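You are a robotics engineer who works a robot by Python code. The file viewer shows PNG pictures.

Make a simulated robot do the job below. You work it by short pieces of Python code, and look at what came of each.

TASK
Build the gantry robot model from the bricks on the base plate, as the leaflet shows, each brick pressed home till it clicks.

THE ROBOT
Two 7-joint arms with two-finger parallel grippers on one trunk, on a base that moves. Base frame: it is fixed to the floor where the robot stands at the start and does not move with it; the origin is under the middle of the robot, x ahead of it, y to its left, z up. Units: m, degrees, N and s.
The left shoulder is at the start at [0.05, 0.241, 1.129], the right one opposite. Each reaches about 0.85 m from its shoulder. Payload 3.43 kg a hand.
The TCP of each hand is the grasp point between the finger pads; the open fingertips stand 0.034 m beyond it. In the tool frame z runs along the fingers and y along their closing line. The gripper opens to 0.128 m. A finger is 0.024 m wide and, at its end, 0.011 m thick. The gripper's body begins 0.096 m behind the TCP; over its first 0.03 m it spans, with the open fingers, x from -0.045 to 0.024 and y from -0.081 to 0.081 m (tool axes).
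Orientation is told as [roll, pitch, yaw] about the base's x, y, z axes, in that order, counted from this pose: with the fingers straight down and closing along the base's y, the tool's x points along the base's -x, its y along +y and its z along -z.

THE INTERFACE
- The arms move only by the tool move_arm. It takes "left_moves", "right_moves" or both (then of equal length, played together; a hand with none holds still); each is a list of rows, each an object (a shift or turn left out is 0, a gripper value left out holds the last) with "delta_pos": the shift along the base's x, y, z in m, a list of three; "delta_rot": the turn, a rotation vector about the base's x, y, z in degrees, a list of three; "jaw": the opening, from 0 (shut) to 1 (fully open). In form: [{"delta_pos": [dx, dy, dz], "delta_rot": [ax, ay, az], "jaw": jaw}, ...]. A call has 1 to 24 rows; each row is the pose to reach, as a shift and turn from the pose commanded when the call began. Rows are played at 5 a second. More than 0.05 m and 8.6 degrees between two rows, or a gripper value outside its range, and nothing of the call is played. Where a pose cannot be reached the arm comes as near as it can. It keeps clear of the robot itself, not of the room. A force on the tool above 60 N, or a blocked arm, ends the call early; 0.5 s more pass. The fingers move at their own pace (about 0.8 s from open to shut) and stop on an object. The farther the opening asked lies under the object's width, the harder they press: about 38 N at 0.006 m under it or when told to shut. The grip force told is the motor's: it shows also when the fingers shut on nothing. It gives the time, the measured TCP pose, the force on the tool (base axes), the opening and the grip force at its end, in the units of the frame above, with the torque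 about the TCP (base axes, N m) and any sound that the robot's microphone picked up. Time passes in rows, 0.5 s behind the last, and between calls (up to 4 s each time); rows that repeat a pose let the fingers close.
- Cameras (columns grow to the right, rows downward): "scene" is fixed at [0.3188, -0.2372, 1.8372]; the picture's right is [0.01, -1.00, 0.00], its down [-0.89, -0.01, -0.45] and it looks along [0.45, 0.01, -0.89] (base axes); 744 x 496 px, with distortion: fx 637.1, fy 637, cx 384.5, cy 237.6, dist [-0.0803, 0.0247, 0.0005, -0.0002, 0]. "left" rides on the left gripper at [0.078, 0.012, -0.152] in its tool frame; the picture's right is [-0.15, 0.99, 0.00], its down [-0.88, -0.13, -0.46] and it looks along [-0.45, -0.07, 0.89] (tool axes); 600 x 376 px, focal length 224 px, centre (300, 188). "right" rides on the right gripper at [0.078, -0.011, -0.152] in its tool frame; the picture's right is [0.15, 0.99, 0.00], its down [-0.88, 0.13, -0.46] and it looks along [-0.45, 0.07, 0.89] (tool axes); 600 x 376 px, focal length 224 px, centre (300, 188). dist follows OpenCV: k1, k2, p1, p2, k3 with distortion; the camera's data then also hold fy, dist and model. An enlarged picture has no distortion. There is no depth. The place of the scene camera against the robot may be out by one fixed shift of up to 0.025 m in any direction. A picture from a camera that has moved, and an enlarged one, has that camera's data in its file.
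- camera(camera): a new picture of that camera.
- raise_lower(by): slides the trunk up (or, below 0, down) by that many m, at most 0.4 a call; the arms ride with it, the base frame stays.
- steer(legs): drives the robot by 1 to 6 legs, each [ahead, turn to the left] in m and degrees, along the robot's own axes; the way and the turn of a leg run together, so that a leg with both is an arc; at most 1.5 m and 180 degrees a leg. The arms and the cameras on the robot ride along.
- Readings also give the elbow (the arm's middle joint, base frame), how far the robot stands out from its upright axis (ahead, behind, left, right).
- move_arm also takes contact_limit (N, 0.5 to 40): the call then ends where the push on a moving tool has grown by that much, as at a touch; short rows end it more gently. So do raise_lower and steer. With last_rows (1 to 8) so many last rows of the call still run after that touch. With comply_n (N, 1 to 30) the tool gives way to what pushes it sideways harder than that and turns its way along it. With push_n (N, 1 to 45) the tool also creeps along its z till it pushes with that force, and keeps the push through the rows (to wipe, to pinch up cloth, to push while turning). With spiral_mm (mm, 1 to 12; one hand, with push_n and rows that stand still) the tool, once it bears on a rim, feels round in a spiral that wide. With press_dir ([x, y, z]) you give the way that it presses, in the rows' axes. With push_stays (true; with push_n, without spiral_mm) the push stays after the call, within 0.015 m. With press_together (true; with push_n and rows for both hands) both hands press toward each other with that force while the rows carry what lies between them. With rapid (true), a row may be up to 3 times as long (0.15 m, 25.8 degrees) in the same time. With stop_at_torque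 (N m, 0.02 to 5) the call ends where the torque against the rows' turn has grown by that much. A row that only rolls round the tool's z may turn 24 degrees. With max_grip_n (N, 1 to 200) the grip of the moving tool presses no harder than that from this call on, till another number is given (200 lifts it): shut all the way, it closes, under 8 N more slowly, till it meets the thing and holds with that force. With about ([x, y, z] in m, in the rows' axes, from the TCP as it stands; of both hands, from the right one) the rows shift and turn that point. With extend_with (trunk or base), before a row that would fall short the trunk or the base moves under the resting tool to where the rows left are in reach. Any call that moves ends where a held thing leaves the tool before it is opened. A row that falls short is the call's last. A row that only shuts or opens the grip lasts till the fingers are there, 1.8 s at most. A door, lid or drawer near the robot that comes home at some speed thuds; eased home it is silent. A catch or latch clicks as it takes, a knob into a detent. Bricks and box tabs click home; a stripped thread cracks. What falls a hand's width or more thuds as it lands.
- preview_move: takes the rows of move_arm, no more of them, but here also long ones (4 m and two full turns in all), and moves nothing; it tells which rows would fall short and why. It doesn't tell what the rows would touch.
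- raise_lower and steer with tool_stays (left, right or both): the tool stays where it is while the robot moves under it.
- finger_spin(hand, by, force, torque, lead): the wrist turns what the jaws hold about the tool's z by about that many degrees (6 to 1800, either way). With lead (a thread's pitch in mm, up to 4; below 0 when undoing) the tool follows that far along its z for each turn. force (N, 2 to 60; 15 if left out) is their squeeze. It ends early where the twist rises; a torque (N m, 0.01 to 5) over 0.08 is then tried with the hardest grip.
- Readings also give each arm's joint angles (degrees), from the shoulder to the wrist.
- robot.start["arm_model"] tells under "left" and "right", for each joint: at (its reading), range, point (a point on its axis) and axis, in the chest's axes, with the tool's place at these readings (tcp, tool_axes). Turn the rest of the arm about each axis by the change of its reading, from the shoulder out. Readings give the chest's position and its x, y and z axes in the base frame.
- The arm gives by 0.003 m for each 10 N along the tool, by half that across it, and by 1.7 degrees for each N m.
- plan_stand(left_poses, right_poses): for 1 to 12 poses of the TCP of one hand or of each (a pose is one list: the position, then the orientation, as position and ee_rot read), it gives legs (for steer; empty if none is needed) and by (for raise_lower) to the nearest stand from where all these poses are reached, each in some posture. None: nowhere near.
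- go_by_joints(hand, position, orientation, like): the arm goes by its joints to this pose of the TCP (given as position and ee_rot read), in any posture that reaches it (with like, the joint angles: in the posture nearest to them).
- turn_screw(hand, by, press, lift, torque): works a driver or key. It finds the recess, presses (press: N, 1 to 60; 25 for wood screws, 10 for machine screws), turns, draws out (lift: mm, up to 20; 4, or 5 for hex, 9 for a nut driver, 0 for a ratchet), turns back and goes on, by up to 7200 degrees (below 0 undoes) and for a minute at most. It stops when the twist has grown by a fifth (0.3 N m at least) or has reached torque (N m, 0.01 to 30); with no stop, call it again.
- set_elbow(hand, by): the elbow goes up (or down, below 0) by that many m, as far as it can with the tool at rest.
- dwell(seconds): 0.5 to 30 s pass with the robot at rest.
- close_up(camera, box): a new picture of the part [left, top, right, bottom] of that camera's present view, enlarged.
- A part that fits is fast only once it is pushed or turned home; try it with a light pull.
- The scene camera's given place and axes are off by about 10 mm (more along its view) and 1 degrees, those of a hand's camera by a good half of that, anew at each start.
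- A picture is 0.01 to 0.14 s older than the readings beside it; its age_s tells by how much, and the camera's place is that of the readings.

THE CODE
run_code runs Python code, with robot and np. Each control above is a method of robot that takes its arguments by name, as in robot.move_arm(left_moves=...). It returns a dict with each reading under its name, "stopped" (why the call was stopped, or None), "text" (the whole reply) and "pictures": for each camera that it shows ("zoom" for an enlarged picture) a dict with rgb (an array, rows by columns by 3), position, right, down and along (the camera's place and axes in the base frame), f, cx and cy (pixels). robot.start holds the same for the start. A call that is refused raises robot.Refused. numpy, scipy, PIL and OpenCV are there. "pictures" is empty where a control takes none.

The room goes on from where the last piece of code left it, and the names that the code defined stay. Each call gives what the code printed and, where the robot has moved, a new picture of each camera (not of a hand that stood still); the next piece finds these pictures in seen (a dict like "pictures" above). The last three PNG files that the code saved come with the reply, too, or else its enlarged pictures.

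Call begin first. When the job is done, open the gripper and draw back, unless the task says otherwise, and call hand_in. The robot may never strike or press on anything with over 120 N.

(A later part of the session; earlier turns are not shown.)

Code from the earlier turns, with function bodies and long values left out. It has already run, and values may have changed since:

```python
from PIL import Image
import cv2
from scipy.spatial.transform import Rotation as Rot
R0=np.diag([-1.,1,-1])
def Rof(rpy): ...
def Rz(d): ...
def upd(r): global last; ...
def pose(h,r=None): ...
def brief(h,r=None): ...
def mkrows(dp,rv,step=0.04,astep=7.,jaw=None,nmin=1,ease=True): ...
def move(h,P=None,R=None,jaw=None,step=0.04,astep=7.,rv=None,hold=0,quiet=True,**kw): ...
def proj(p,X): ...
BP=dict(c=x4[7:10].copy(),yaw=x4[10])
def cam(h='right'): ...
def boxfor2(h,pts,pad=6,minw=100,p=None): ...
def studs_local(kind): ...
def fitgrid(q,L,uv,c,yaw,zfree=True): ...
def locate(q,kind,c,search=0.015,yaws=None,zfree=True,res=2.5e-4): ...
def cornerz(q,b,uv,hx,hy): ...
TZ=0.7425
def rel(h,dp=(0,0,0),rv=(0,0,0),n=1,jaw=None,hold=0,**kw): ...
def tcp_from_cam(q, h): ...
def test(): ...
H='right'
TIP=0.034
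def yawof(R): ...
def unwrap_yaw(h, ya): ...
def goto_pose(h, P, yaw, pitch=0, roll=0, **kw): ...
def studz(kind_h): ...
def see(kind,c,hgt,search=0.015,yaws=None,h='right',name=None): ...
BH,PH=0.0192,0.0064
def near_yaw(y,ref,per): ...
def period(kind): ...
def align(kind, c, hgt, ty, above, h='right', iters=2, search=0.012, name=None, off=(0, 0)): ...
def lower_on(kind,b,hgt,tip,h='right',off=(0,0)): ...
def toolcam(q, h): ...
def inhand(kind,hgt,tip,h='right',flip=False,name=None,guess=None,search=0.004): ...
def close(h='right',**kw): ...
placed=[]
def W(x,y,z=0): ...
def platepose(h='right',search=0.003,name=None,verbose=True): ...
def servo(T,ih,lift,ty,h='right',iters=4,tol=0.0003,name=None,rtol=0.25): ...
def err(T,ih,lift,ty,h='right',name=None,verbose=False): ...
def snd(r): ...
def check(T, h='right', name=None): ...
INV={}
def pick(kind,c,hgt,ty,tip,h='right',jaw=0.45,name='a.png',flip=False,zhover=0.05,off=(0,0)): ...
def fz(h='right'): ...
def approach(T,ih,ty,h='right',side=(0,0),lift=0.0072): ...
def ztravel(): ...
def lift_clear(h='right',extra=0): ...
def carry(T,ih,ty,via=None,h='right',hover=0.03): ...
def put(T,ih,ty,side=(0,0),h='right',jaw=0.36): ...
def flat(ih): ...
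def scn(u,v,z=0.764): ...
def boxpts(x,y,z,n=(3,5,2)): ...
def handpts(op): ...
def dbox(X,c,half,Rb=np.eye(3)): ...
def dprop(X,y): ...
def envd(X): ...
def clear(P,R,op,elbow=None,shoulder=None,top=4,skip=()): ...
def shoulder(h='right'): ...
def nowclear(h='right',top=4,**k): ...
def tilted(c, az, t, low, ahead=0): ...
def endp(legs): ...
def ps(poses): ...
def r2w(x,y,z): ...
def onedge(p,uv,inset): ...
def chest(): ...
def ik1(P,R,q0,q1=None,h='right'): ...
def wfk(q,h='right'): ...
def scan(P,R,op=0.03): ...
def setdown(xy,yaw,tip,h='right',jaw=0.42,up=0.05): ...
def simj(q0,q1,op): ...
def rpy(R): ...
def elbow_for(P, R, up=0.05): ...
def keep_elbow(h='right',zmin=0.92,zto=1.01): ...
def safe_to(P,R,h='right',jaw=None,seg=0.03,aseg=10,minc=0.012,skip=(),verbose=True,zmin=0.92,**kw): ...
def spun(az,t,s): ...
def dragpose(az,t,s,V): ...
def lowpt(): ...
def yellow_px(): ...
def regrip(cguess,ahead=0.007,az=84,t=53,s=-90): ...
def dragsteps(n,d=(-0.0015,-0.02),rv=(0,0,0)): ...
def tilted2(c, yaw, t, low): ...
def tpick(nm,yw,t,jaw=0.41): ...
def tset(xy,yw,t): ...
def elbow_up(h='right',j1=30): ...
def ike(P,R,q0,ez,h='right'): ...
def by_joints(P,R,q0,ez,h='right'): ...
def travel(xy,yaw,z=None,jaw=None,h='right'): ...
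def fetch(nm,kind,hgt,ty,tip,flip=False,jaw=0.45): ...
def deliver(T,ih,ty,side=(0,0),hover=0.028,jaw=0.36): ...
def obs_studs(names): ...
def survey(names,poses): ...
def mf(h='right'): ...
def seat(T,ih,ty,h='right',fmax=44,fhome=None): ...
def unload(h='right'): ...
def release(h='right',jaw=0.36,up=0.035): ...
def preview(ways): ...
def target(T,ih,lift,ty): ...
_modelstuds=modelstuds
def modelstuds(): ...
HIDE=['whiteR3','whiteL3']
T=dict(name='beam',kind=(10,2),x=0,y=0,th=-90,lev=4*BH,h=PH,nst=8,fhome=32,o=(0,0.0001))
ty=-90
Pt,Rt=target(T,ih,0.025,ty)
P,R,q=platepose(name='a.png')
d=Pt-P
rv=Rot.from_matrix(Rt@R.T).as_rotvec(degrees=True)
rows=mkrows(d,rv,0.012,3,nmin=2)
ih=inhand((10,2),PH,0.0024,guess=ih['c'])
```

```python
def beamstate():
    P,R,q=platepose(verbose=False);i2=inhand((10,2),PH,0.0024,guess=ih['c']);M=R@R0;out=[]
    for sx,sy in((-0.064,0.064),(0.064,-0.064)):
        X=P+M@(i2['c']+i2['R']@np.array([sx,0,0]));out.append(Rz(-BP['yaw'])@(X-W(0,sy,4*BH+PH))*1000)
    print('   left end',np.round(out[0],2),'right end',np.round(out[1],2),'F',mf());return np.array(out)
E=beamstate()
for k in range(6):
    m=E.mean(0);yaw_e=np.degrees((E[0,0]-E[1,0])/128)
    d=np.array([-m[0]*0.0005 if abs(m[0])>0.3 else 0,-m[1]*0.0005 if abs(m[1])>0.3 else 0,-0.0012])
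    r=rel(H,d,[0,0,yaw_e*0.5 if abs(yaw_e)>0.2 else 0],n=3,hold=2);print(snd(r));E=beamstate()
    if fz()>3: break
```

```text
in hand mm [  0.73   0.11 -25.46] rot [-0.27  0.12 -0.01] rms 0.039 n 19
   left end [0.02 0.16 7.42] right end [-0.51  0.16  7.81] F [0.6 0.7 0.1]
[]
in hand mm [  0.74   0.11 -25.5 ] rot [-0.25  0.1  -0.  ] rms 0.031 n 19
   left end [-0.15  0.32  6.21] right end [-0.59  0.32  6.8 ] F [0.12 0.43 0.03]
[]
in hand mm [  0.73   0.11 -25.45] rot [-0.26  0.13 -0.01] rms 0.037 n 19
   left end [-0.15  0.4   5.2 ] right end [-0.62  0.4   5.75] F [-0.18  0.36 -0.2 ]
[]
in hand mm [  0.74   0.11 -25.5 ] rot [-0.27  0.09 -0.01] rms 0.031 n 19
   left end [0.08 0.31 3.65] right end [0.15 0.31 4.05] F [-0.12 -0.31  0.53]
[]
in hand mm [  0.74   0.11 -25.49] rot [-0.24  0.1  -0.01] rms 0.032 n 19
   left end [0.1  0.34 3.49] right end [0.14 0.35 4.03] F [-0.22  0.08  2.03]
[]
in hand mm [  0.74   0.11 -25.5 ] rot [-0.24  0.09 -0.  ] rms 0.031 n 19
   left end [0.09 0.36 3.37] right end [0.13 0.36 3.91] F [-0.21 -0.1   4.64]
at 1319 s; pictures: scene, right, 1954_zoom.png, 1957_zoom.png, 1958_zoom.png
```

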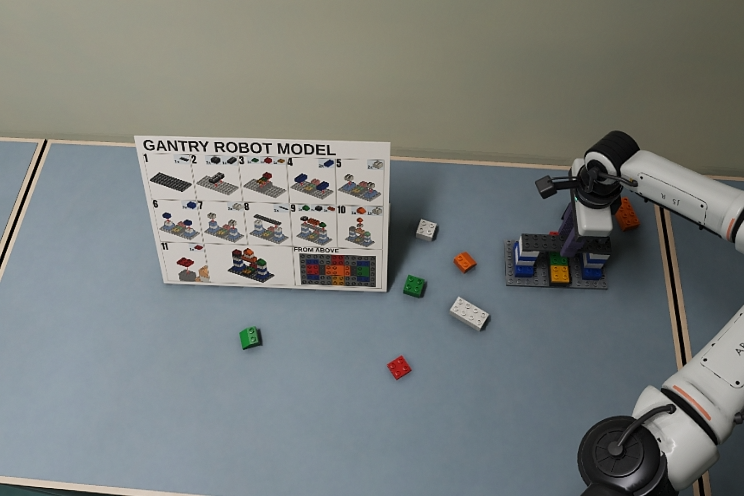

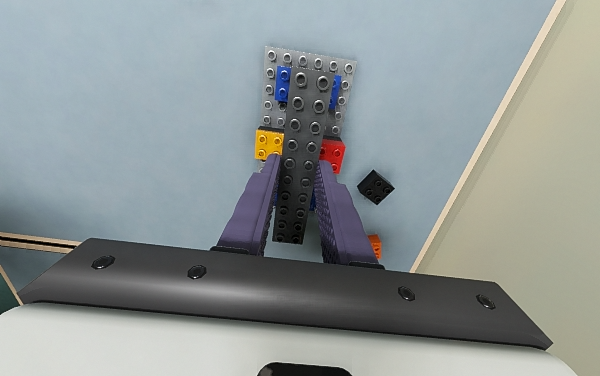

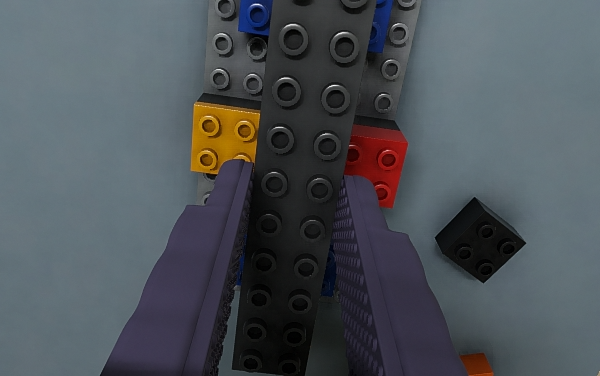

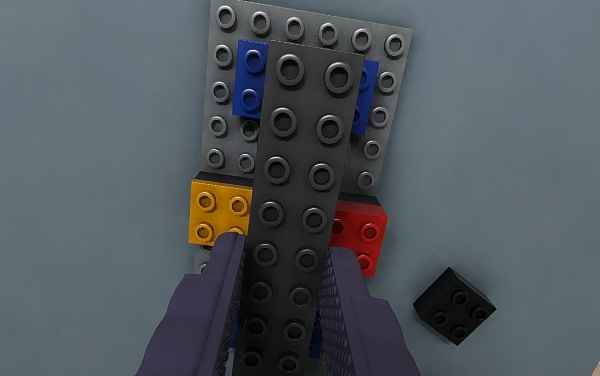

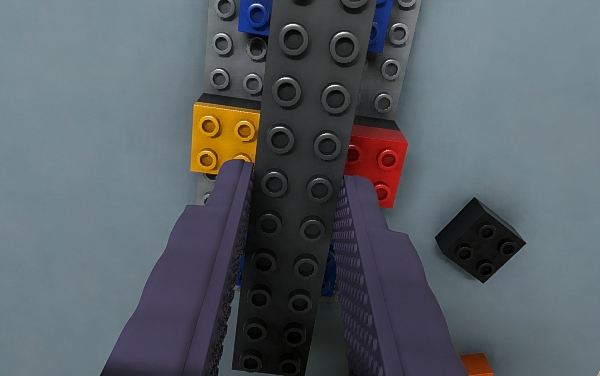

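```python
snds=[]
for k in range(12):
    dz=-0.002;d=np.r_[np.clip(mf()[:2]/6000,-0.0008,0.0008)+np.array([0.02,0.06])*dz,dz]
    r=rel(H,d,n=4,hold=2);snds+=snd(r);print(snd(r),r['stopped']);E=beamstate()
    if r['stopped'] or any('pop' in s for s in snds) or fz()>40 or (E[:,2].max()<0.6 and fz()>33): break
print(snds)
```

```text
[] None
in hand mm [  0.74   0.11 -25.5 ] rot [-0.23  0.09 -0.  ] rms 0.032 n 19
   left end [0.08 0.27 3.25] right end [0.17 0.27 3.53] F [-0.95  0.33  8.69]
[] None
in hand mm [  0.74   0.11 -25.49] rot [-0.26  0.09 -0.01] rms 0.03 n 19
   left end [0.09 0.31 3.12] right end [0.12 0.31 3.45] F [-0.89  0.84 12.08]
[] None
in hand mm [  0.74   0.1  -25.5 ] rot [-0.24  0.08 -0.01] rms 0.031 n 19
   left end [0.12 0.34 2.92] right end [0.12 0.34 3.34] F [-1.03  0.82 16.6 ]
[] None
in hand mm [  0.74   0.1  -25.49] rot [-0.25  0.09 -0.01] rms 0.032 n 19
   left end [0.11 0.33 0.92] right end [0.13 0.33 1.08] F [-2.    0.96 16.63]
['heard: click'] None
in hand mm [  0.72   0.12 -25.45] rot [-0.26 -0.07 -0.01] rms 0.034 n 19
   left end [0.14 0.3  0.02] right end [0.13 0.3  0.48] F [-0.24  1.19 18.97]
[] None
in hand mm [  0.72   0.12 -25.4 ] rot [-0.41 -0.07 -0.02] rms 0.033 n 19
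   left end [0.04 0.27 0.01] right end [0.06 0.27 0.38] F [ 0.17  0.64 24.45]
[] None
in hand mm [  0.72   0.13 -25.4 ] rot [-0.41 -0.12 -0.02] rms 0.033 n 19
   left end [ 0.08  0.29 -0.08] right end [0.09 0.3  0.41] F [-0.44 -0.05 26.79]
[] None
in hand mm [  0.71   0.14 -25.08] rot [-0.54 -0.14 -0.  ] rms 0.033 n 19
   left end [ 0.05  0.29 -0.02] right end [0.06 0.29 0.4 ] F [-1.23  0.49 30.25]
[] None
in hand mm [  0.7    0.14 -24.69] rot [-0.77 -0.12 -0.  ] rms 0.031 n 19
   left end [-0.03  0.35 -0.  ] right end [-0.02  0.35  0.39] F [-1.34  0.26 32.21]
[] None
in hand mm [  0.69   0.14 -23.91] rot [-0.74 -0.2  -0.  ] rms 0.026 n 19
   left end [ 0.15  0.34 -0.  ] right end [0.13 0.34 0.47] F [-1.77  0.05 35.38]
['heard: click']
at 1332 s; pictures: scene, right, 1995_zoom.png, 1998_zoom.png, 1999_zoom.png
```

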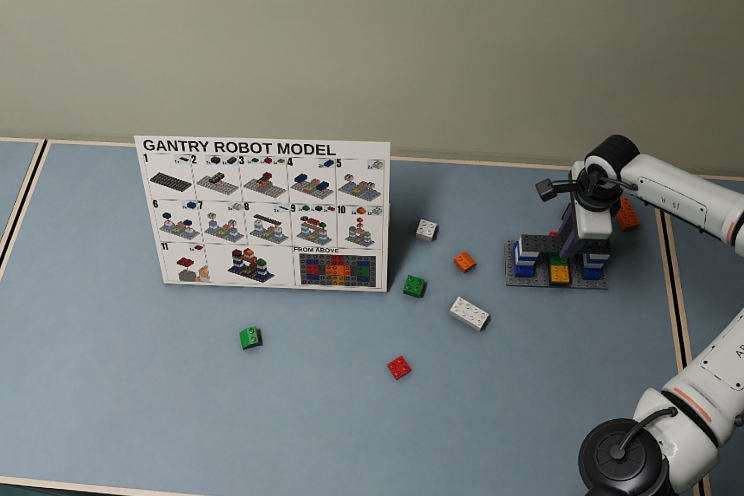

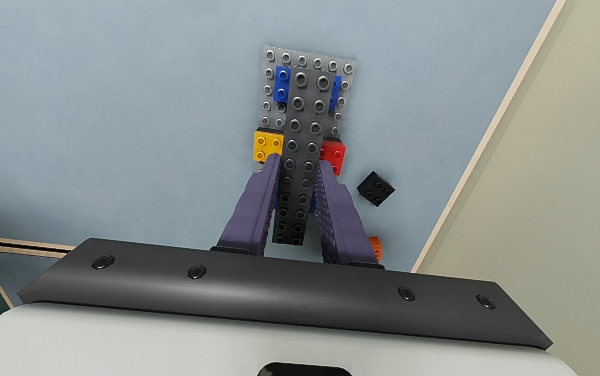

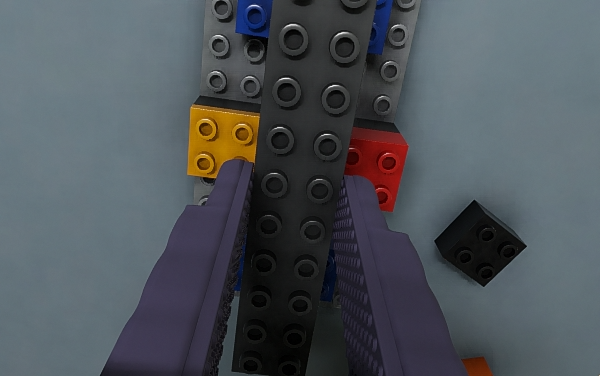

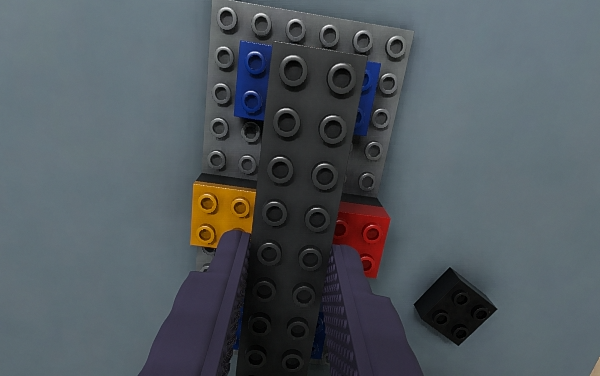

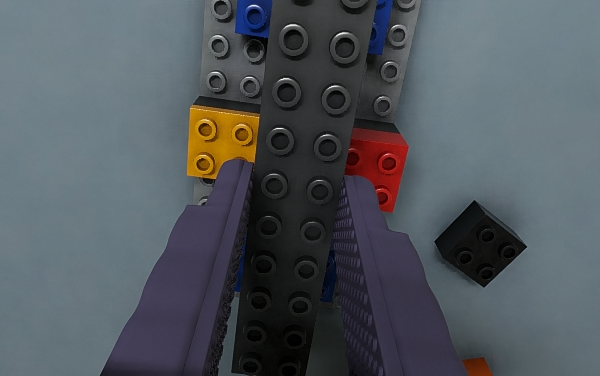

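```python
import inspect
release()
placed.append(T);HIDE=[]
brief('right')
check(T,name='a.png')
```

```text
u [ 1.08  0.36 27.42]   u [ 1.31  0.68 17.41]   u [-0.27 -0.22 11.32]   u [ 0.75 -0.35  3.15] 
released []
right P [ 0.8368 -0.555   0.8934] rot [  0.2  -0.5 -90.9] F [ 0.5 -0.8 -0.4] T [ 0.02 -0.02 -0.01] op 0.0457 g 0.0 q [ 57. 121. -77.  99. -76.  73. -47.] stop None ["right joints allow a turn about the tool's z of: [290.0, -120.0]", 'stops so far: 1']
  plate: n 45 rms 0.049 tcp [ 0.8366 -0.5546  0.8936] vs reading mm [ 1.9 -0.9  1.2] rot [-0.02  0.01 -0.39]
  check beam n 20 offset mm [ 0.04 -0.  ] => too high by 0.02 mm; spread [0.04 0.04]
at 1339 s; pictures: scene, right, left, a.png
```

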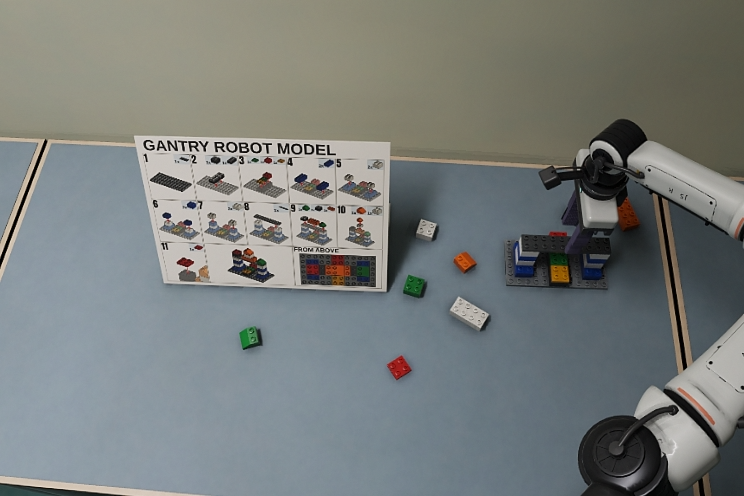

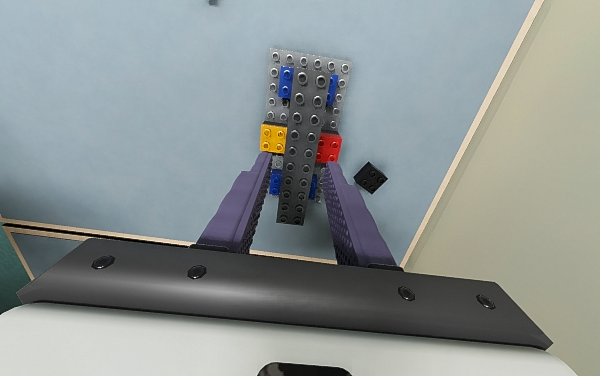

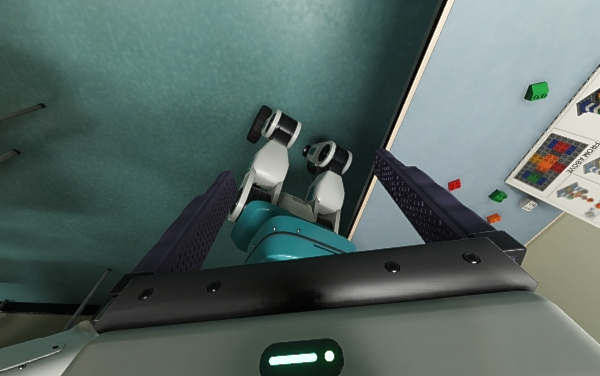

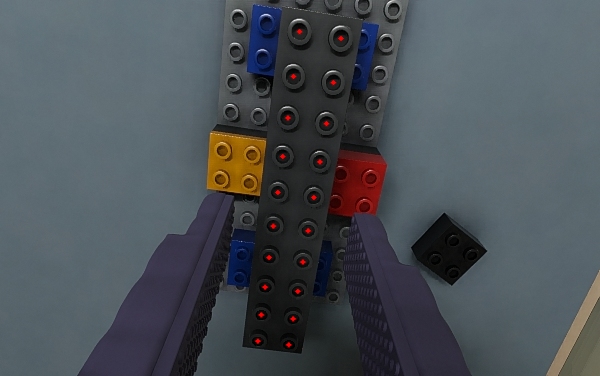

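```python
print(TIP,TZ);print([(t['name'],t['x'],t['y'],t['th'],round(t['lev'],4)) for t in placed]);print({k:(np.round(v['c'],4),round(float(v['yaw']),1)) for k,v in INV.items()})
Image.fromarray(robot.close_up(camera='scene',box=[265,195,395,250])['pictures']['zoom']['rgb']).save('a.png')
Image.fromarray(robot.close_up(camera='scene',box=[160,235,290,290])['pictures']['zoom']['rgb']).save('b.png')
Image.fromarray(robot.close_up(camera='scene',box=[280,235,395,295])['pictures']['zoom']['rgb']).save('c.png')
```

```text
0.034 0.7425
[('black24', -0.016, 0, 0, 0), ('black22', 0.032, 0, 0, 0), ('red22', 0.032, 0, 0, 0.0192), ('gplate', 0, 0, 0, 0.0192), ('yplate', -0.032, 0, 0, 0.0192), ('blueR', 0, -0.064, 0, 0), ('blueL', 0, 0.064, 0, 0), ('whiteR1', 0, -0.064, 0, 0.0192), ('whiteL1', 0, 0.064, 0, 0.0192), ('blueR2', 0, -0.064, 0, 0.0384), ('blueL2', 0, 0.064, 0, 0.0384), ('whiteR3', 0, -0.064, 0, 0.0576), ('whiteL3', 0, 0.064, 0, 0.0576), ('beam', 0, 0, -90, 0.0768)]
{'dk22': (array([ 0.5664, -0.1181,  0.7659]), 29.5), 'whiteD': (array([ 0.6087, -0.1858,  0.7663]), -23.8), 'whiteC': (array([ 0.5891, -0.0291,  0.7662]), 39.5), 'rplate': (array([ 0.6288, -0.261 ,  0.7542]), 34.2), 'oslope': (array([ 0.8346, -0.381 ,  0.7662]), -50.7), 'whiteB': (array([ 0.8987, -0.3072,  0.7674]), -17.3), 'blue24a': (array([ 0.9617, -0.4227,  0.7665]), -10.9), 'black22': (array([ 0.9441, -0.5966,  0.7652]), -29.7), 'whiteHid': (array([ 1.014 , -0.228 ,  0.7653]), 29.6), 'whiteA': (array([ 0.9617, -0.5035,  0.766 ]), 4.1), 'orange24': (array([ 0.9474, -0.7043,  0.7659]), 16.2), 'yplate': (array([ 0.7107, -0.2678,  0.7539]), -9.9), 'gplate': (array([ 0.589 , -0.1032,  0.7536]), -4.6), 'gslope': (array([0.6736, 0.0085, 0.7662]), 108.0), 'whiteE': (array([ 0.9086, -0.3881,  0.7662]), -19.9),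 'blueB': (array([ 0.5206, -0.1506,  0.7665]), -30.0), 'blueA': (array([ 0.5159, -0.06  ,  0.766 ]), -19.9), 'blue24b': (array([ 0.6143, -0.3436,  0.7638]), 69.7), 'p210': (array([ 0.678 , -0.1208,  0.7531]), -87.4)}
at 1339 s; pictures: a.png, b.png, c.png
```

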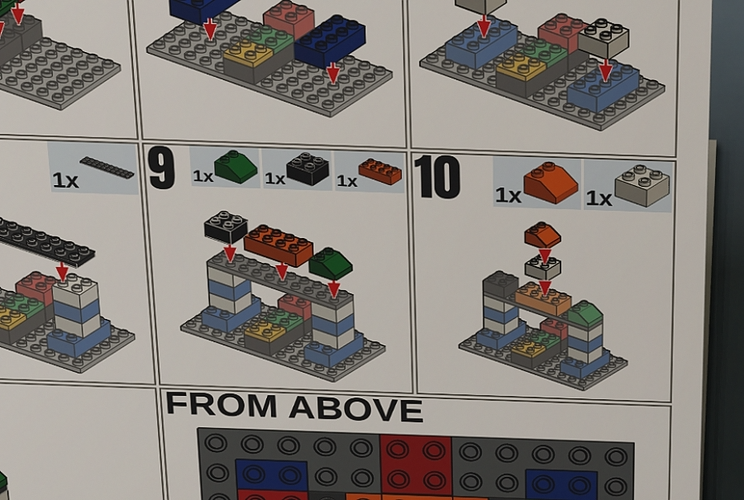

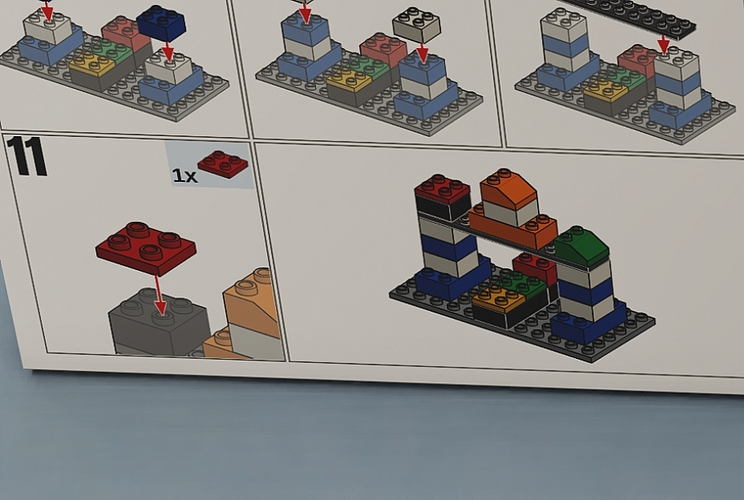

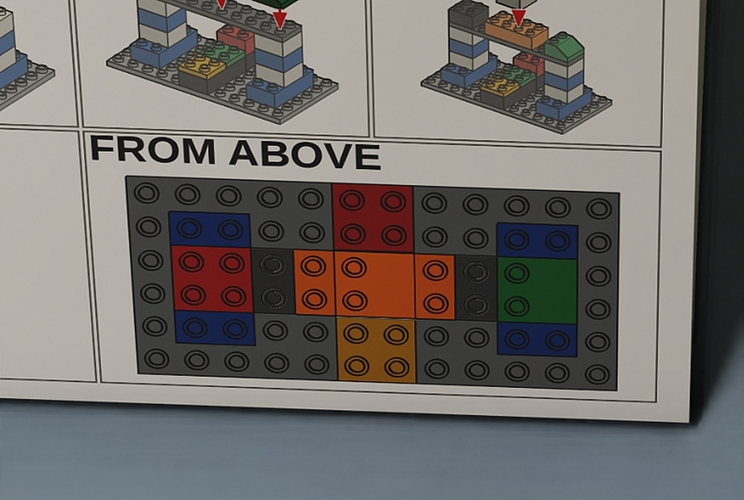

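```python
for nm,yaws in (('black22',(-29.7,-119.7)),('orange24',(-163.8,16.2)),('whiteB',(-17.3,-107.3,-197.3,-287.3)),('oslope',(-50.7,)),('gslope',(-72,-252)),('rplate',(-55.8,-145.8))):
    c=INV[nm]['c']
    for yw in yaws:
        print(nm,yw,clear([c[0],c[1],TZ+TIP+0.007],Rof([0,0,yw]),0.054,top=5),clear([c[0],c[1],0.9],Rof([0,0,yw]),0.054,top=2))
```

```text
black22 -29.7 [(0.007, 'finger', 'table'), (0.044, 'finger', 'model'), (0.048, 'rail', 'wall'), (0.053, 'body', 'wall'), (0.057, 'rail', 'model')] [(0.048, 'rail', 'wall'), (0.053, 'body', 'wall')]
black22 -119.7 [(0.007, 'finger', 'table'), (0.019, 'finger', 'model'), (0.042, 'rail', 'wall'), (0.043, 'rail', 'model'), (0.049, 'body', 'wall')] [(0.042, 'rail', 'wall'), (0.049, 'body', 'wall')]
orange24 -163.8 [(0.007, 'finger', 'table'), (0.011, 'cam', 'wall'), (0.052, 'rail', 'model'), (0.058, 'j6', 'wall'), (0.064, 'finger', 'model')] [(0.011, 'cam', 'wall'), (0.058, 'j6', 'wall')]
orange24 16.2 [(0.007, 'finger', 'table'), (0.049, 'rail', 'wall'), (0.053, 'body', 'wall'), (0.058, 'j6', 'wall'), (0.064, 'finger', 'model')] [(0.049, 'rail', 'wall'), (0.053, 'body', 'wall')]
whiteB -17.3 [(-0.0, 'body', 'sheet'), (0.007, 'finger', 'table'), (0.011, 'j6', 'sheet'), (0.019, 'wrist', 'sheet'), (0.023, 'rail', 'sheet')] [(0.002, 'rail', 'sheet'), (0.012, 'finger', 'sheet')]
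whiteB -107.3 [(-0.017, 'cam', 'sheet'), (0.007, 'finger', 'table'), (0.011, 'j6', 'sheet'), (0.019, 'wrist', 'sheet'), (0.023, 'body', 'sheet')] [(0.024, 'cam', 'sheet'), (0.042, 'finger', 'sheet')]
whiteB -197.3 [(-0.003, 'body', 'sheet'), (0.006, 'rail', 'sheet'), (0.007, 'finger', 'table'), (0.011, 'j6', 'sheet'), (0.019, 'wrist', 'sheet')] [(0.004, 'rail', 'sheet'), (0.012, 'finger', 'sheet')]
whiteB -287.3 [(0.005, 'rail', 'sheet'), (0.007, 'finger', 'table'), (0.009, 'body', 'sheet'), (0.011, 'j6', 'sheet'), (0.019, 'wrist', 'sheet')] [(0.023, 'rail', 'sheet'), (0.029, 'body', 'sheet')]
oslope -50.7 [(0.007, 'finger', 'table'), (0.048, 'rail', 'model'), (0.056, 'finger', 'model'), (0.072, 'rail', 'sheet'), (0.073, 'body', 'sheet')] [(0.068, 'finger', 'model'), (0.075, 'rail', 'sheet')]
gslope -72 [(0.007, 'finger', 'table'), (0.051, 'finger', 'sheet'), (0.055, 'finger', 'foot'), (0.067, 'rail', 'sheet'), (0.084, 'finger', 'prop')] [(0.104, 'finger', 'sheet'), (0.123, 'finger', 'table')]
gslope -252 [(0.007, 'finger', 'table'), (0.051, 'finger', 'sheet'), (0.055, 'finger', 'foot'), (0.072, 'rail', 'sheet'), (0.084, 'finger', 'prop')] [(0.104, 'finger', 'sheet'), (0.123, 'finger', 'table')]
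rplate -55.8 [(0.007, 'finger', 'table'), (0.097, 'finger', 'sheet'), (0.101, 'finger', 'foot'), (0.105, 'rail', 'sheet'), (0.126, 'finger', 'prop')] [(0.123, 'finger', 'table'), (0.145, 'finger', 'sheet')]
rplate -145.8 [(0.007, 'finger', 'table'), (0.114, 'finger', 'sheet'), (0.117, 'finger', 'foot'), (0.133, 'cam', 'sheet'), (0.137, 'rail', 'table')] [(0.123, 'finger', 'table'), (0.157, 'finger', 'sheet')]
at 1339 s; pictures: none, as the robot has not moved
```

```python
ih=fetch('black22',(2,2),BH,-29.7,0.007,jaw=0.42)
```

```text
at [ 0.9446 -0.5959  0.9057] [0.1, 0.4, -29.8] q [  59.  107.  -72.   63.  -77.   84. -129.] elbow [0.6589, -0.6881, 1.1743] hand (0.035, 'finger', 'model') arm (0.079, 'fore', 'wall')
right P [ 0.9416 -0.5976  0.8228] rot [ -0.1  -0.4 -29.9] F [ 1.5 -0.5  0. ] T [0.   0.01 0.02] op 0.0538 g 0.0 q [  57.  103.  -86.   63.  -70.   69. -130.] stop None ["right joints allow a turn about the tool's z of: [300.0, -40.0]", 'stops so far: 1']
(2, 2) c [ 0.9439 -0.5977  0.7663] yaw -29.81 rms 0.021 [4.8, 4.7, 4.8, 4.7]
  dp [  2.1  -0.6 -14.6] rv [0.34 0.18 0.04]
(2, 2) c [ 0.9439 -0.597   0.7661] yaw -29.89 rms 0.019 [5.1, 4.6, 4.8, 4.7]
  down [  0.2  -0.8 -25.3]
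right P [ 0.9459 -0.5983  0.7829] rot [  0.5  -0.1 -29.4] F [ 0.  -0.6  0.1] T [ 0.01  0.01 -0.02] op 0.0538 g 0.1 q [  55.   99.  -92.   58.  -64.   63. -134.] stop None ["right joints allow a turn about the tool's z of: [300.0, -40.0]", 'stops so far: 1']
(2, 2) c [ 0.9442 -0.5993  0.7668] yaw -29.77 rms 0.018 [5.0, 4.8, 4.9, 5.1]
  tips over table mm 5.58 centre off [-1.8 -0.7]
right P [ 0.946  -0.5983  0.7829] rot [  0.5  -0.1 -29.4] F [-0.7  0.3  0.7] T [0.   0.02 0.  ] op 0.0304 g 38.3 q [  55.   99.  -92.   58.  -64.   63. -134.] stop None ["right joints allow a turn about the tool's z of: [300.0, -40.0]", 'stops so far: 1']
right P [ 0.9451 -0.6009  0.8333] rot [  0.5   0.  -29.4] F [-0.4  0.9 -0.8] T [-0.02 -0.01 -0.03] op 0.0304 g 38.3 q [  60.  103.  -87.   61.  -70.   70. -131.] stop None ["right joints allow a turn about the tool's z of: [300.0, -40.0]", 'stops so far: 1']
in hand mm [ -1.44   0.2  -16.14] rot [-0.33 -0.69 -0.27] rms 0.015 n 4
flat fit mm [ -1.66   0.16 -15.64] -0.15 rms 0.023
at 1355 s; pictures: scene, right, a.png
```

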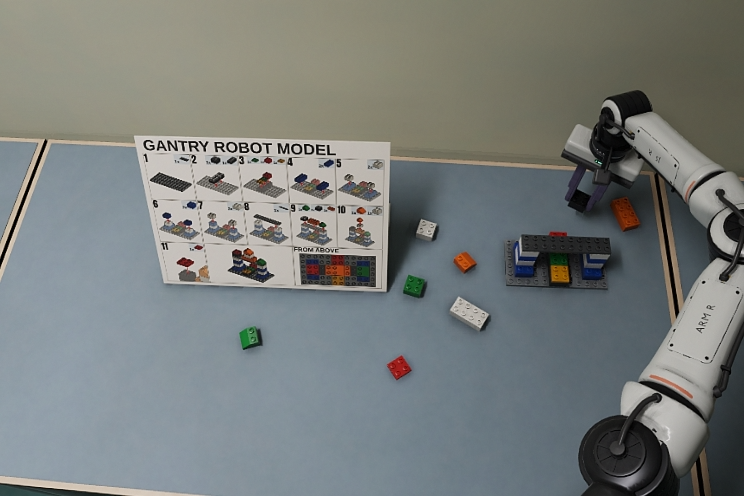

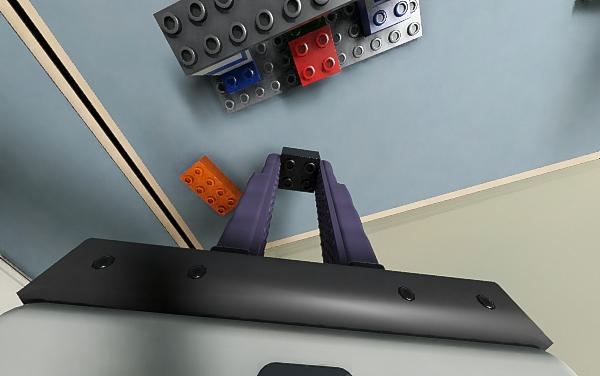

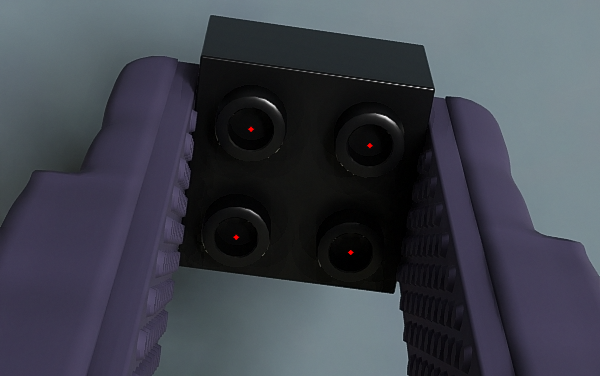

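```python
T=dict(name='blackTop',kind=(2,2),x=0,y=0.064,th=0,lev=4*BH+PH,h=BH)
ok=deliver(T,ih,-90,jaw=0.35);print(ok)
```

```text
at [ 0.8395 -0.494   0.9041] [-0.1, 0.1, -91.4] q [ 52. 115. -66.  99. -76.  78. -39.] elbow [0.6368, -0.705, 1.2001] hand (0.035, 'finger', 'model') arm (0.106, 'fore', 'wall')
  plate: n 32 rms 0.049 tcp [ 0.8403 -0.494   0.9045] vs reading mm [ 0.6 -0.2 -0.2] rot [ 0.03 -0.08 -0.47]
  plate: n 30 rms 0.038 tcp [ 0.8386 -0.4924  0.9001] vs reading mm [ 2.  -1.   0.1] rot [ 0.13 -0.1  -0.47]
  err mm [  0.43  -0.3  -21.53] rot [0.28 0.41 0.39]
  err mm [-0.38  0.37  0.44] rot [-0.04  0.   -0.05]
F [-0.26, 0.29, -0.13]    err mm [-0.41 -0.45 -5.86] rot [-0.06 -0.02 -0.05]
F [-0.03, -0.03, 0.17]    err mm [ 0.26  0.5  -3.85] rot [-0.1   0.02 -0.04]
F [0.02, 0.29, 1.71]    err mm [-0.13  0.09 -3.3 ] rot [-0.1   0.04  0.05]
F [1.54, -0.31, 6.87]    err mm [-0.08  0.09 -2.83] rot [-0.26 -0.01  0.09]
F [0.14, -0.31, 8.39]    err mm [-0.1   0.09 -1.76] rot [-0.24 -0.14  0.09]
F [-1.11, -0.82, 10.46]  ['heard: click']  err mm [-0.11  0.04  0.03] rot [-0.22 -0.08  0.09]
F [-1.26, -1.28, 16.47]    err mm [-0.13  0.07  0.05] rot [-0.23 -0.02  0.11]
F [-1.72, 0.29, 20.23]    err mm [-0.12  0.07  0.07] rot [-0.22  0.    0.11]
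F [-2.09, -0.16, 24.92]    err mm [-0.12  0.07  0.07] rot [-0.23  0.    0.12]
sounds ['heard: click'] z left mm -0.07
  u [ 0.52  0.56 15.31]   u [-1.12 -0.91  9.85]   u [-0.35  1.26  3.79]   u [ 0.5  -0.26  2.74] 
released []
  plate: n 41 rms 0.048 tcp [ 0.8386 -0.4936  0.9052] vs reading mm [1.8 0.5 0.2] rot [ 0.04 -0.23 -0.67]
  check blackTop n 4 offset mm [ 0.09 -0.08] => too high by 0.26 mm; spread [0.02 0.01]
True
at 1383 s; pictures: scene, right, b.png
```

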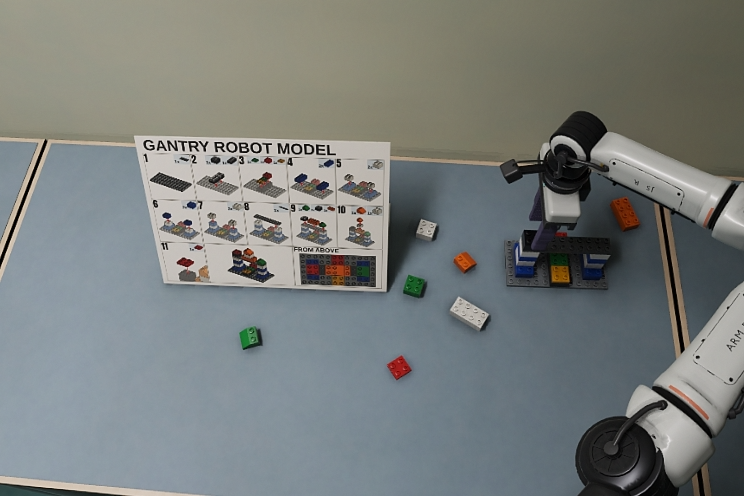

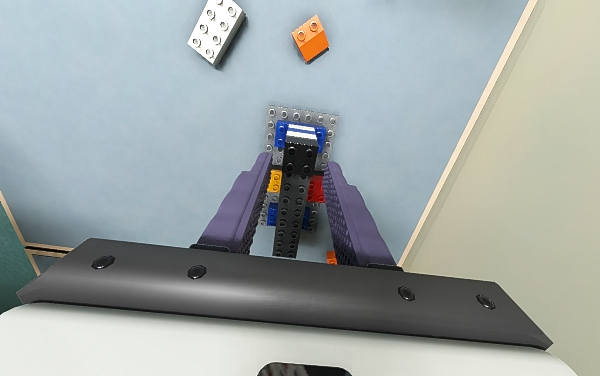

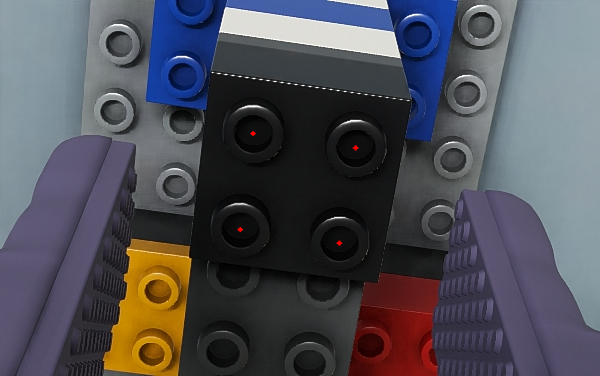

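```python
_see0=see
SLY=108.0
def see(kind,c,hgt,search=0.015,yaws=None,h='right',name=None):
    if kind=='slope' and yaws is None: yaws=SLY+np.arange(-12,12.1,1.5)
    return _see0(kind,c,hgt,search,yaws,h,name)
P0,Rc=pose('right')
def prev(P,yaw):
    y0=unwrap_yaw('right',yawof(Rc));y1=unwrap_yaw('right',yaw);rows=[]
    for s in np.linspace(1/12,1,12):
        rows.append(dict(delta_pos=list((np.array(P)-P0)*s),delta_rot=[0,0,float((y1-y0)*s)]))
    try: print(P,yaw,robot.preview_move(right_moves=rows)['text'][:600])
    except robot.Refused as e: print('refused',e)
prev([0.674,0.0085,0.90],-72);prev([0.674,0.0085,0.90],-252);prev([0.8364,-0.619,0.90],-271.4);prev([0.947,-0.704,0.9],-163.8)
```

```text
[0.674, 0.0085, 0.9] -72 every row is in reach
[0.674, 0.0085, 0.9] -252 every row is in reach
[0.8364, -0.619, 0.9] -271.4 every row is in reach
[0.947, -0.704, 0.9] -163.8 every row is in reach
at 1383 s; pictures: scene
```

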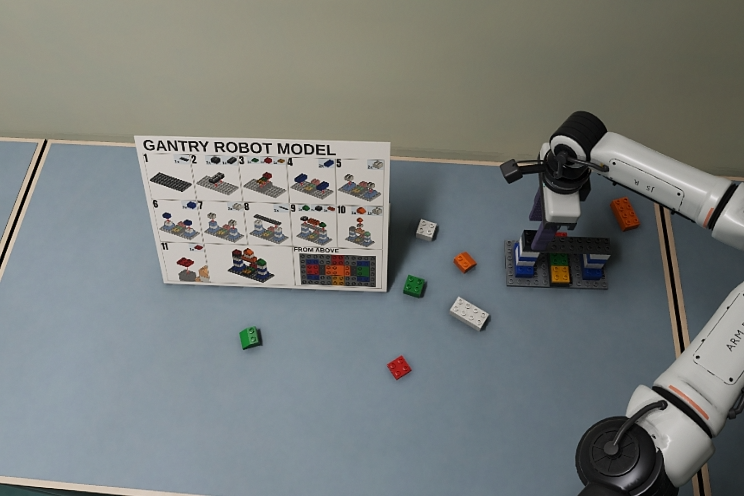

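```python
travel([0.64,-0.33],-150,z=0.925,jaw=0.42)
travel([0.60,-0.10],-220,z=0.90,jaw=0.42)
travel([0.6736,0.0085],-252,z=0.86,jaw=0.42)
b=see('slope',INV['gslope']['c'],BH,name='a.png');brief('right')
```

```text
at [ 0.6399 -0.329   0.9257] [-0.1, 0.2, -150.3] q [ 47.  91. -39. 131. -85.  96.  76.] elbow [0.6993, -0.6233, 1.1335] hand (0.036, 'finger', 'model') arm (0.231, 'fore', 'wall')
at [ 0.6001 -0.1012  0.9009] [0.0, -0.2, 140.0] q [  73.   43.  -65.   94. -102.  104.  152.] elbow [0.6881, -0.38, 1.0659] hand (0.123, 'finger', 'table') arm (0.175, 'elbow', 'model')
at [0.6739 0.0083 0.8586] [0.6, -0.1, 108.0] q [  79.   23.  -70.   46. -108.   94.  157.] elbow [0.6309, -0.2888, 1.0773] hand (0.083, 'finger', 'table') arm (0.202, 'elbow', 'sheet')
slope c [0.6723 0.0101 0.7662] yaw 107.73 rms 0.02 [5.1, 5.0]
right P [0.6739 0.0083 0.8586] rot [  0.6  -0.1 108. ] F [ 0.6 -0.1  0.4] T [-0.01 -0.01 -0.02] op 0.0534 g 0.1 q [  79.   23.  -70.   46. -108.   94.  157.] stop None ["right joints allow a turn about the tool's z of: [10.0, -330.0]", 'stops so far: 1']
at 1402 s; pictures: scene, right, a.png
```

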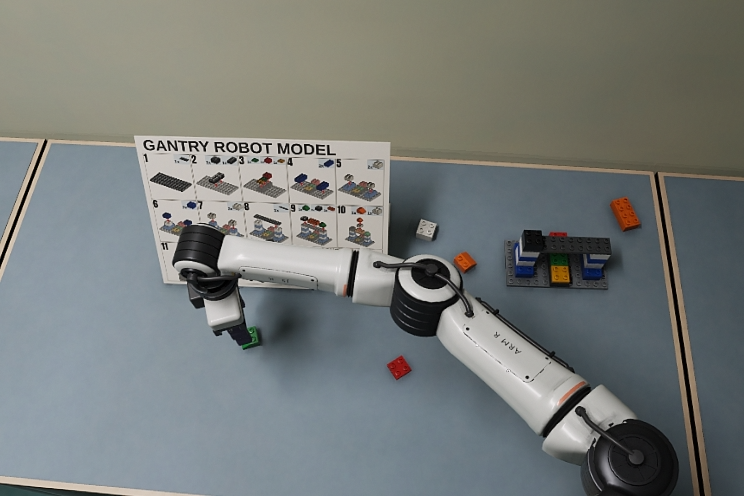

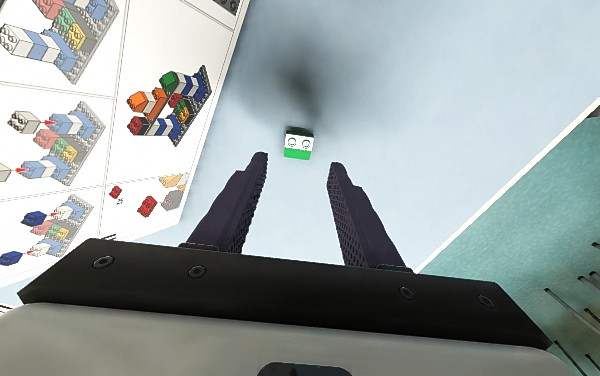

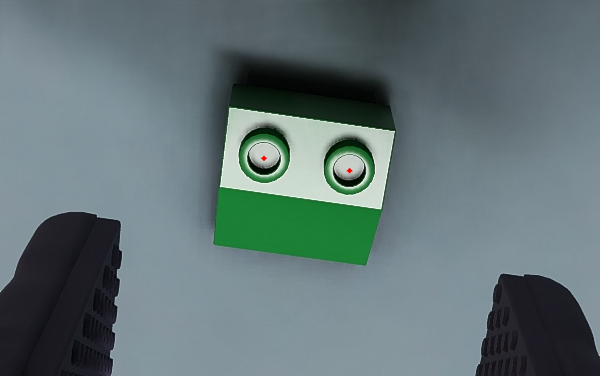

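```python
INV['gslope']['c']=b['c']
ih=pick('slope',b['c'],BH,-252.3,0.005,zhover=0.045,jaw=0.42);ih=flat(ih)
```

```text
right P [0.6715 0.0085 0.8215] rot [ -0.5   0.3 107.6] F [-1.   0.5 -0.2] T [-0.02 -0.01 -0.05] op 0.0534 g 0.1 q [  76.   22.  -71.   45. -109.   90.  157.] stop None ["right joints allow a turn about the tool's z of: [10.0, -330.0]", 'stops so far: 1']
slope c [0.6736 0.0096 0.7662] yaw 107.96 rms 0.0 [5.0, 5.0]
  dp [  1.9   0.  -15. ] rv [0.14 0.49 0.2 ]
slope c [0.6739 0.0092 0.7662] yaw 107.67 rms 0.0 [5.1, 5.0]
  down [  1.   -1.4 -25.3]
right P [0.6749 0.0093 0.7805] rot [  0.    0.1 107.8] F [-0.5 -0.8  0.5] T [0.02 0.01 0.01] op 0.0534 g 0.1 q [  73.   20.  -72.   40. -110.   86.  154.] stop None ["right joints allow a turn about the tool's z of: [20.0, -320.0]", 'stops so far: 1']
slope c [0.673  0.0092 0.7662] yaw 107.82 rms 0.013 [4.6, 4.8]
  tips over table mm 4.16 centre off [0.1 1. ]
right P [0.6748 0.0093 0.7804] rot [  0.    0.1 107.8] F [0.1 1.2 0. ] T [0.01 0.   0.04] op 0.0307 g 37.6 q [  73.   20.  -72.   40. -110.   86.  155.] stop None ["right joints allow a turn about the tool's z of: [20.0, -320.0]", 'stops so far: 1']
right P [0.6752 0.0097 0.832 ] rot [ -0.1   0.1 107.8] F [-1.  -0.3 -0.1] T [-0.03  0.04  0.  ] op 0.0307 g 38.2 q [  77.   22.  -71.   44. -108.   91.  157.] stop None ["right joints allow a turn about the tool's z of: [20.0, -330.0]", 'stops so far: 1']
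in hand mm [  0.42   0.06 -14.72] rot [-0.   -0.   -0.16] rms 0.001 n 2
flat fit mm [  0.43   0.06 -14.72] -0.16 rms 0.002
at 1409 s; pictures: scene, right, a.png
```

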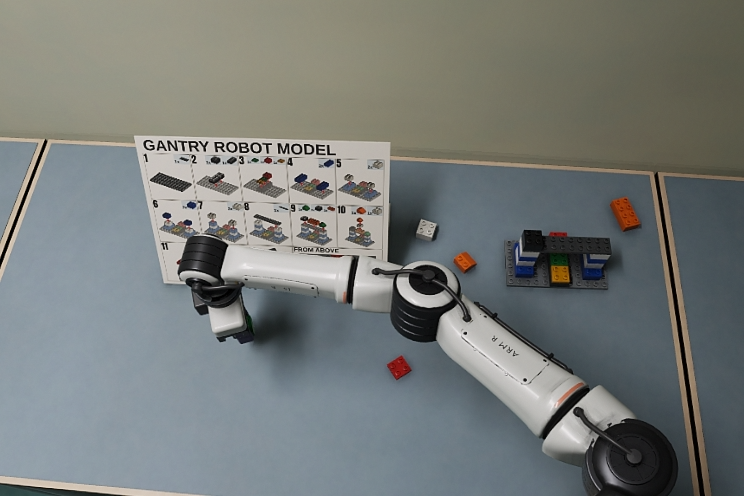

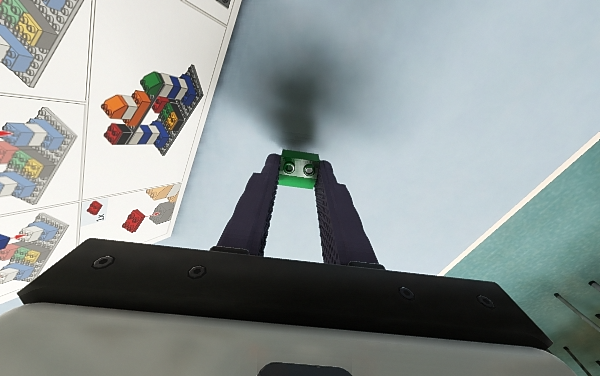

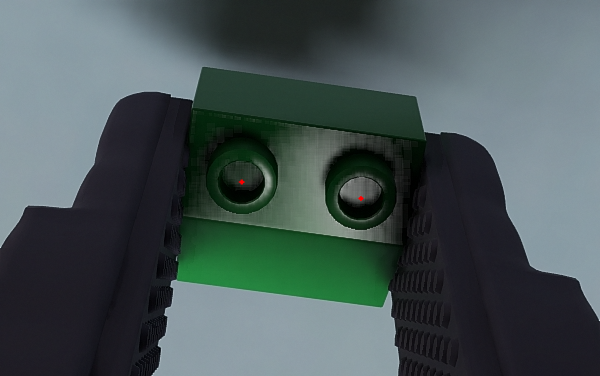

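```python
def slopewire(ih,name):
    q=ih['q'];im=cv2.resize(q['rgb'],None,fx=2,fy=2,interpolation=cv2.INTER_CUBIC).copy();a=0.0159
    def P(x,y,z): return ih['c']+ih['R']@np.array([x,y,z-0.0045])
    pts=[P(-a,s*a,-BH) for s in(-1,1)]+[P(-a,s*a,0) for s in(-1,1)]+[P(0,s*a,0) for s in(-1,1)]+[P(a,s*a,-BH+0.0034) for s in(-1,1)]
    for u in proj(q,np.array(pts)): cv2.circle(im,(int(round((u[0]+0.5)*2-0.5)),int(round((u[1]+0.5)*2-0.5))),2,(255,0,0),-1)
    Image.fromarray(im).save(name)
slopewire(ih,'a.png')
move('right',P=[0.66,0.0,0.90],step=0.025)
travel([0.60,-0.10],-220,z=0.915)
travel([0.64,-0.33],-150,z=0.925)
i2=flat(inhand('slope',BH,0.0045,guess=ih['c']));slopewire(i2,'b.png')
```

```text
at [ 0.5984 -0.0986  0.9157] [0.1, -0.1, 140.0] q [ 77.  42. -67.  93. -99. 104. 152.] elbow [0.6931, -0.3764, 1.0815] hand (0.138, 'finger', 'table') arm (0.206, 'elbow', 'sheet')
at [ 0.6408 -0.3283  0.9266] [-0.2, -0.2, -150.0] q [ 73.  90. -65. 131. -85.  96.  75.] elbow [0.6986, -0.6252, 1.1289] hand (0.148, 'finger', 'table') arm (0.204, 'elbow', 'model')
in hand mm [  0.28   0.05 -14.56] rot [ 0.    0.   -0.03] rms 0.0 n 2
flat fit mm [  0.28   0.06 -14.56] -0.03 rms 0.001
at 1422 s; pictures: scene, right, a.png, b.png
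```

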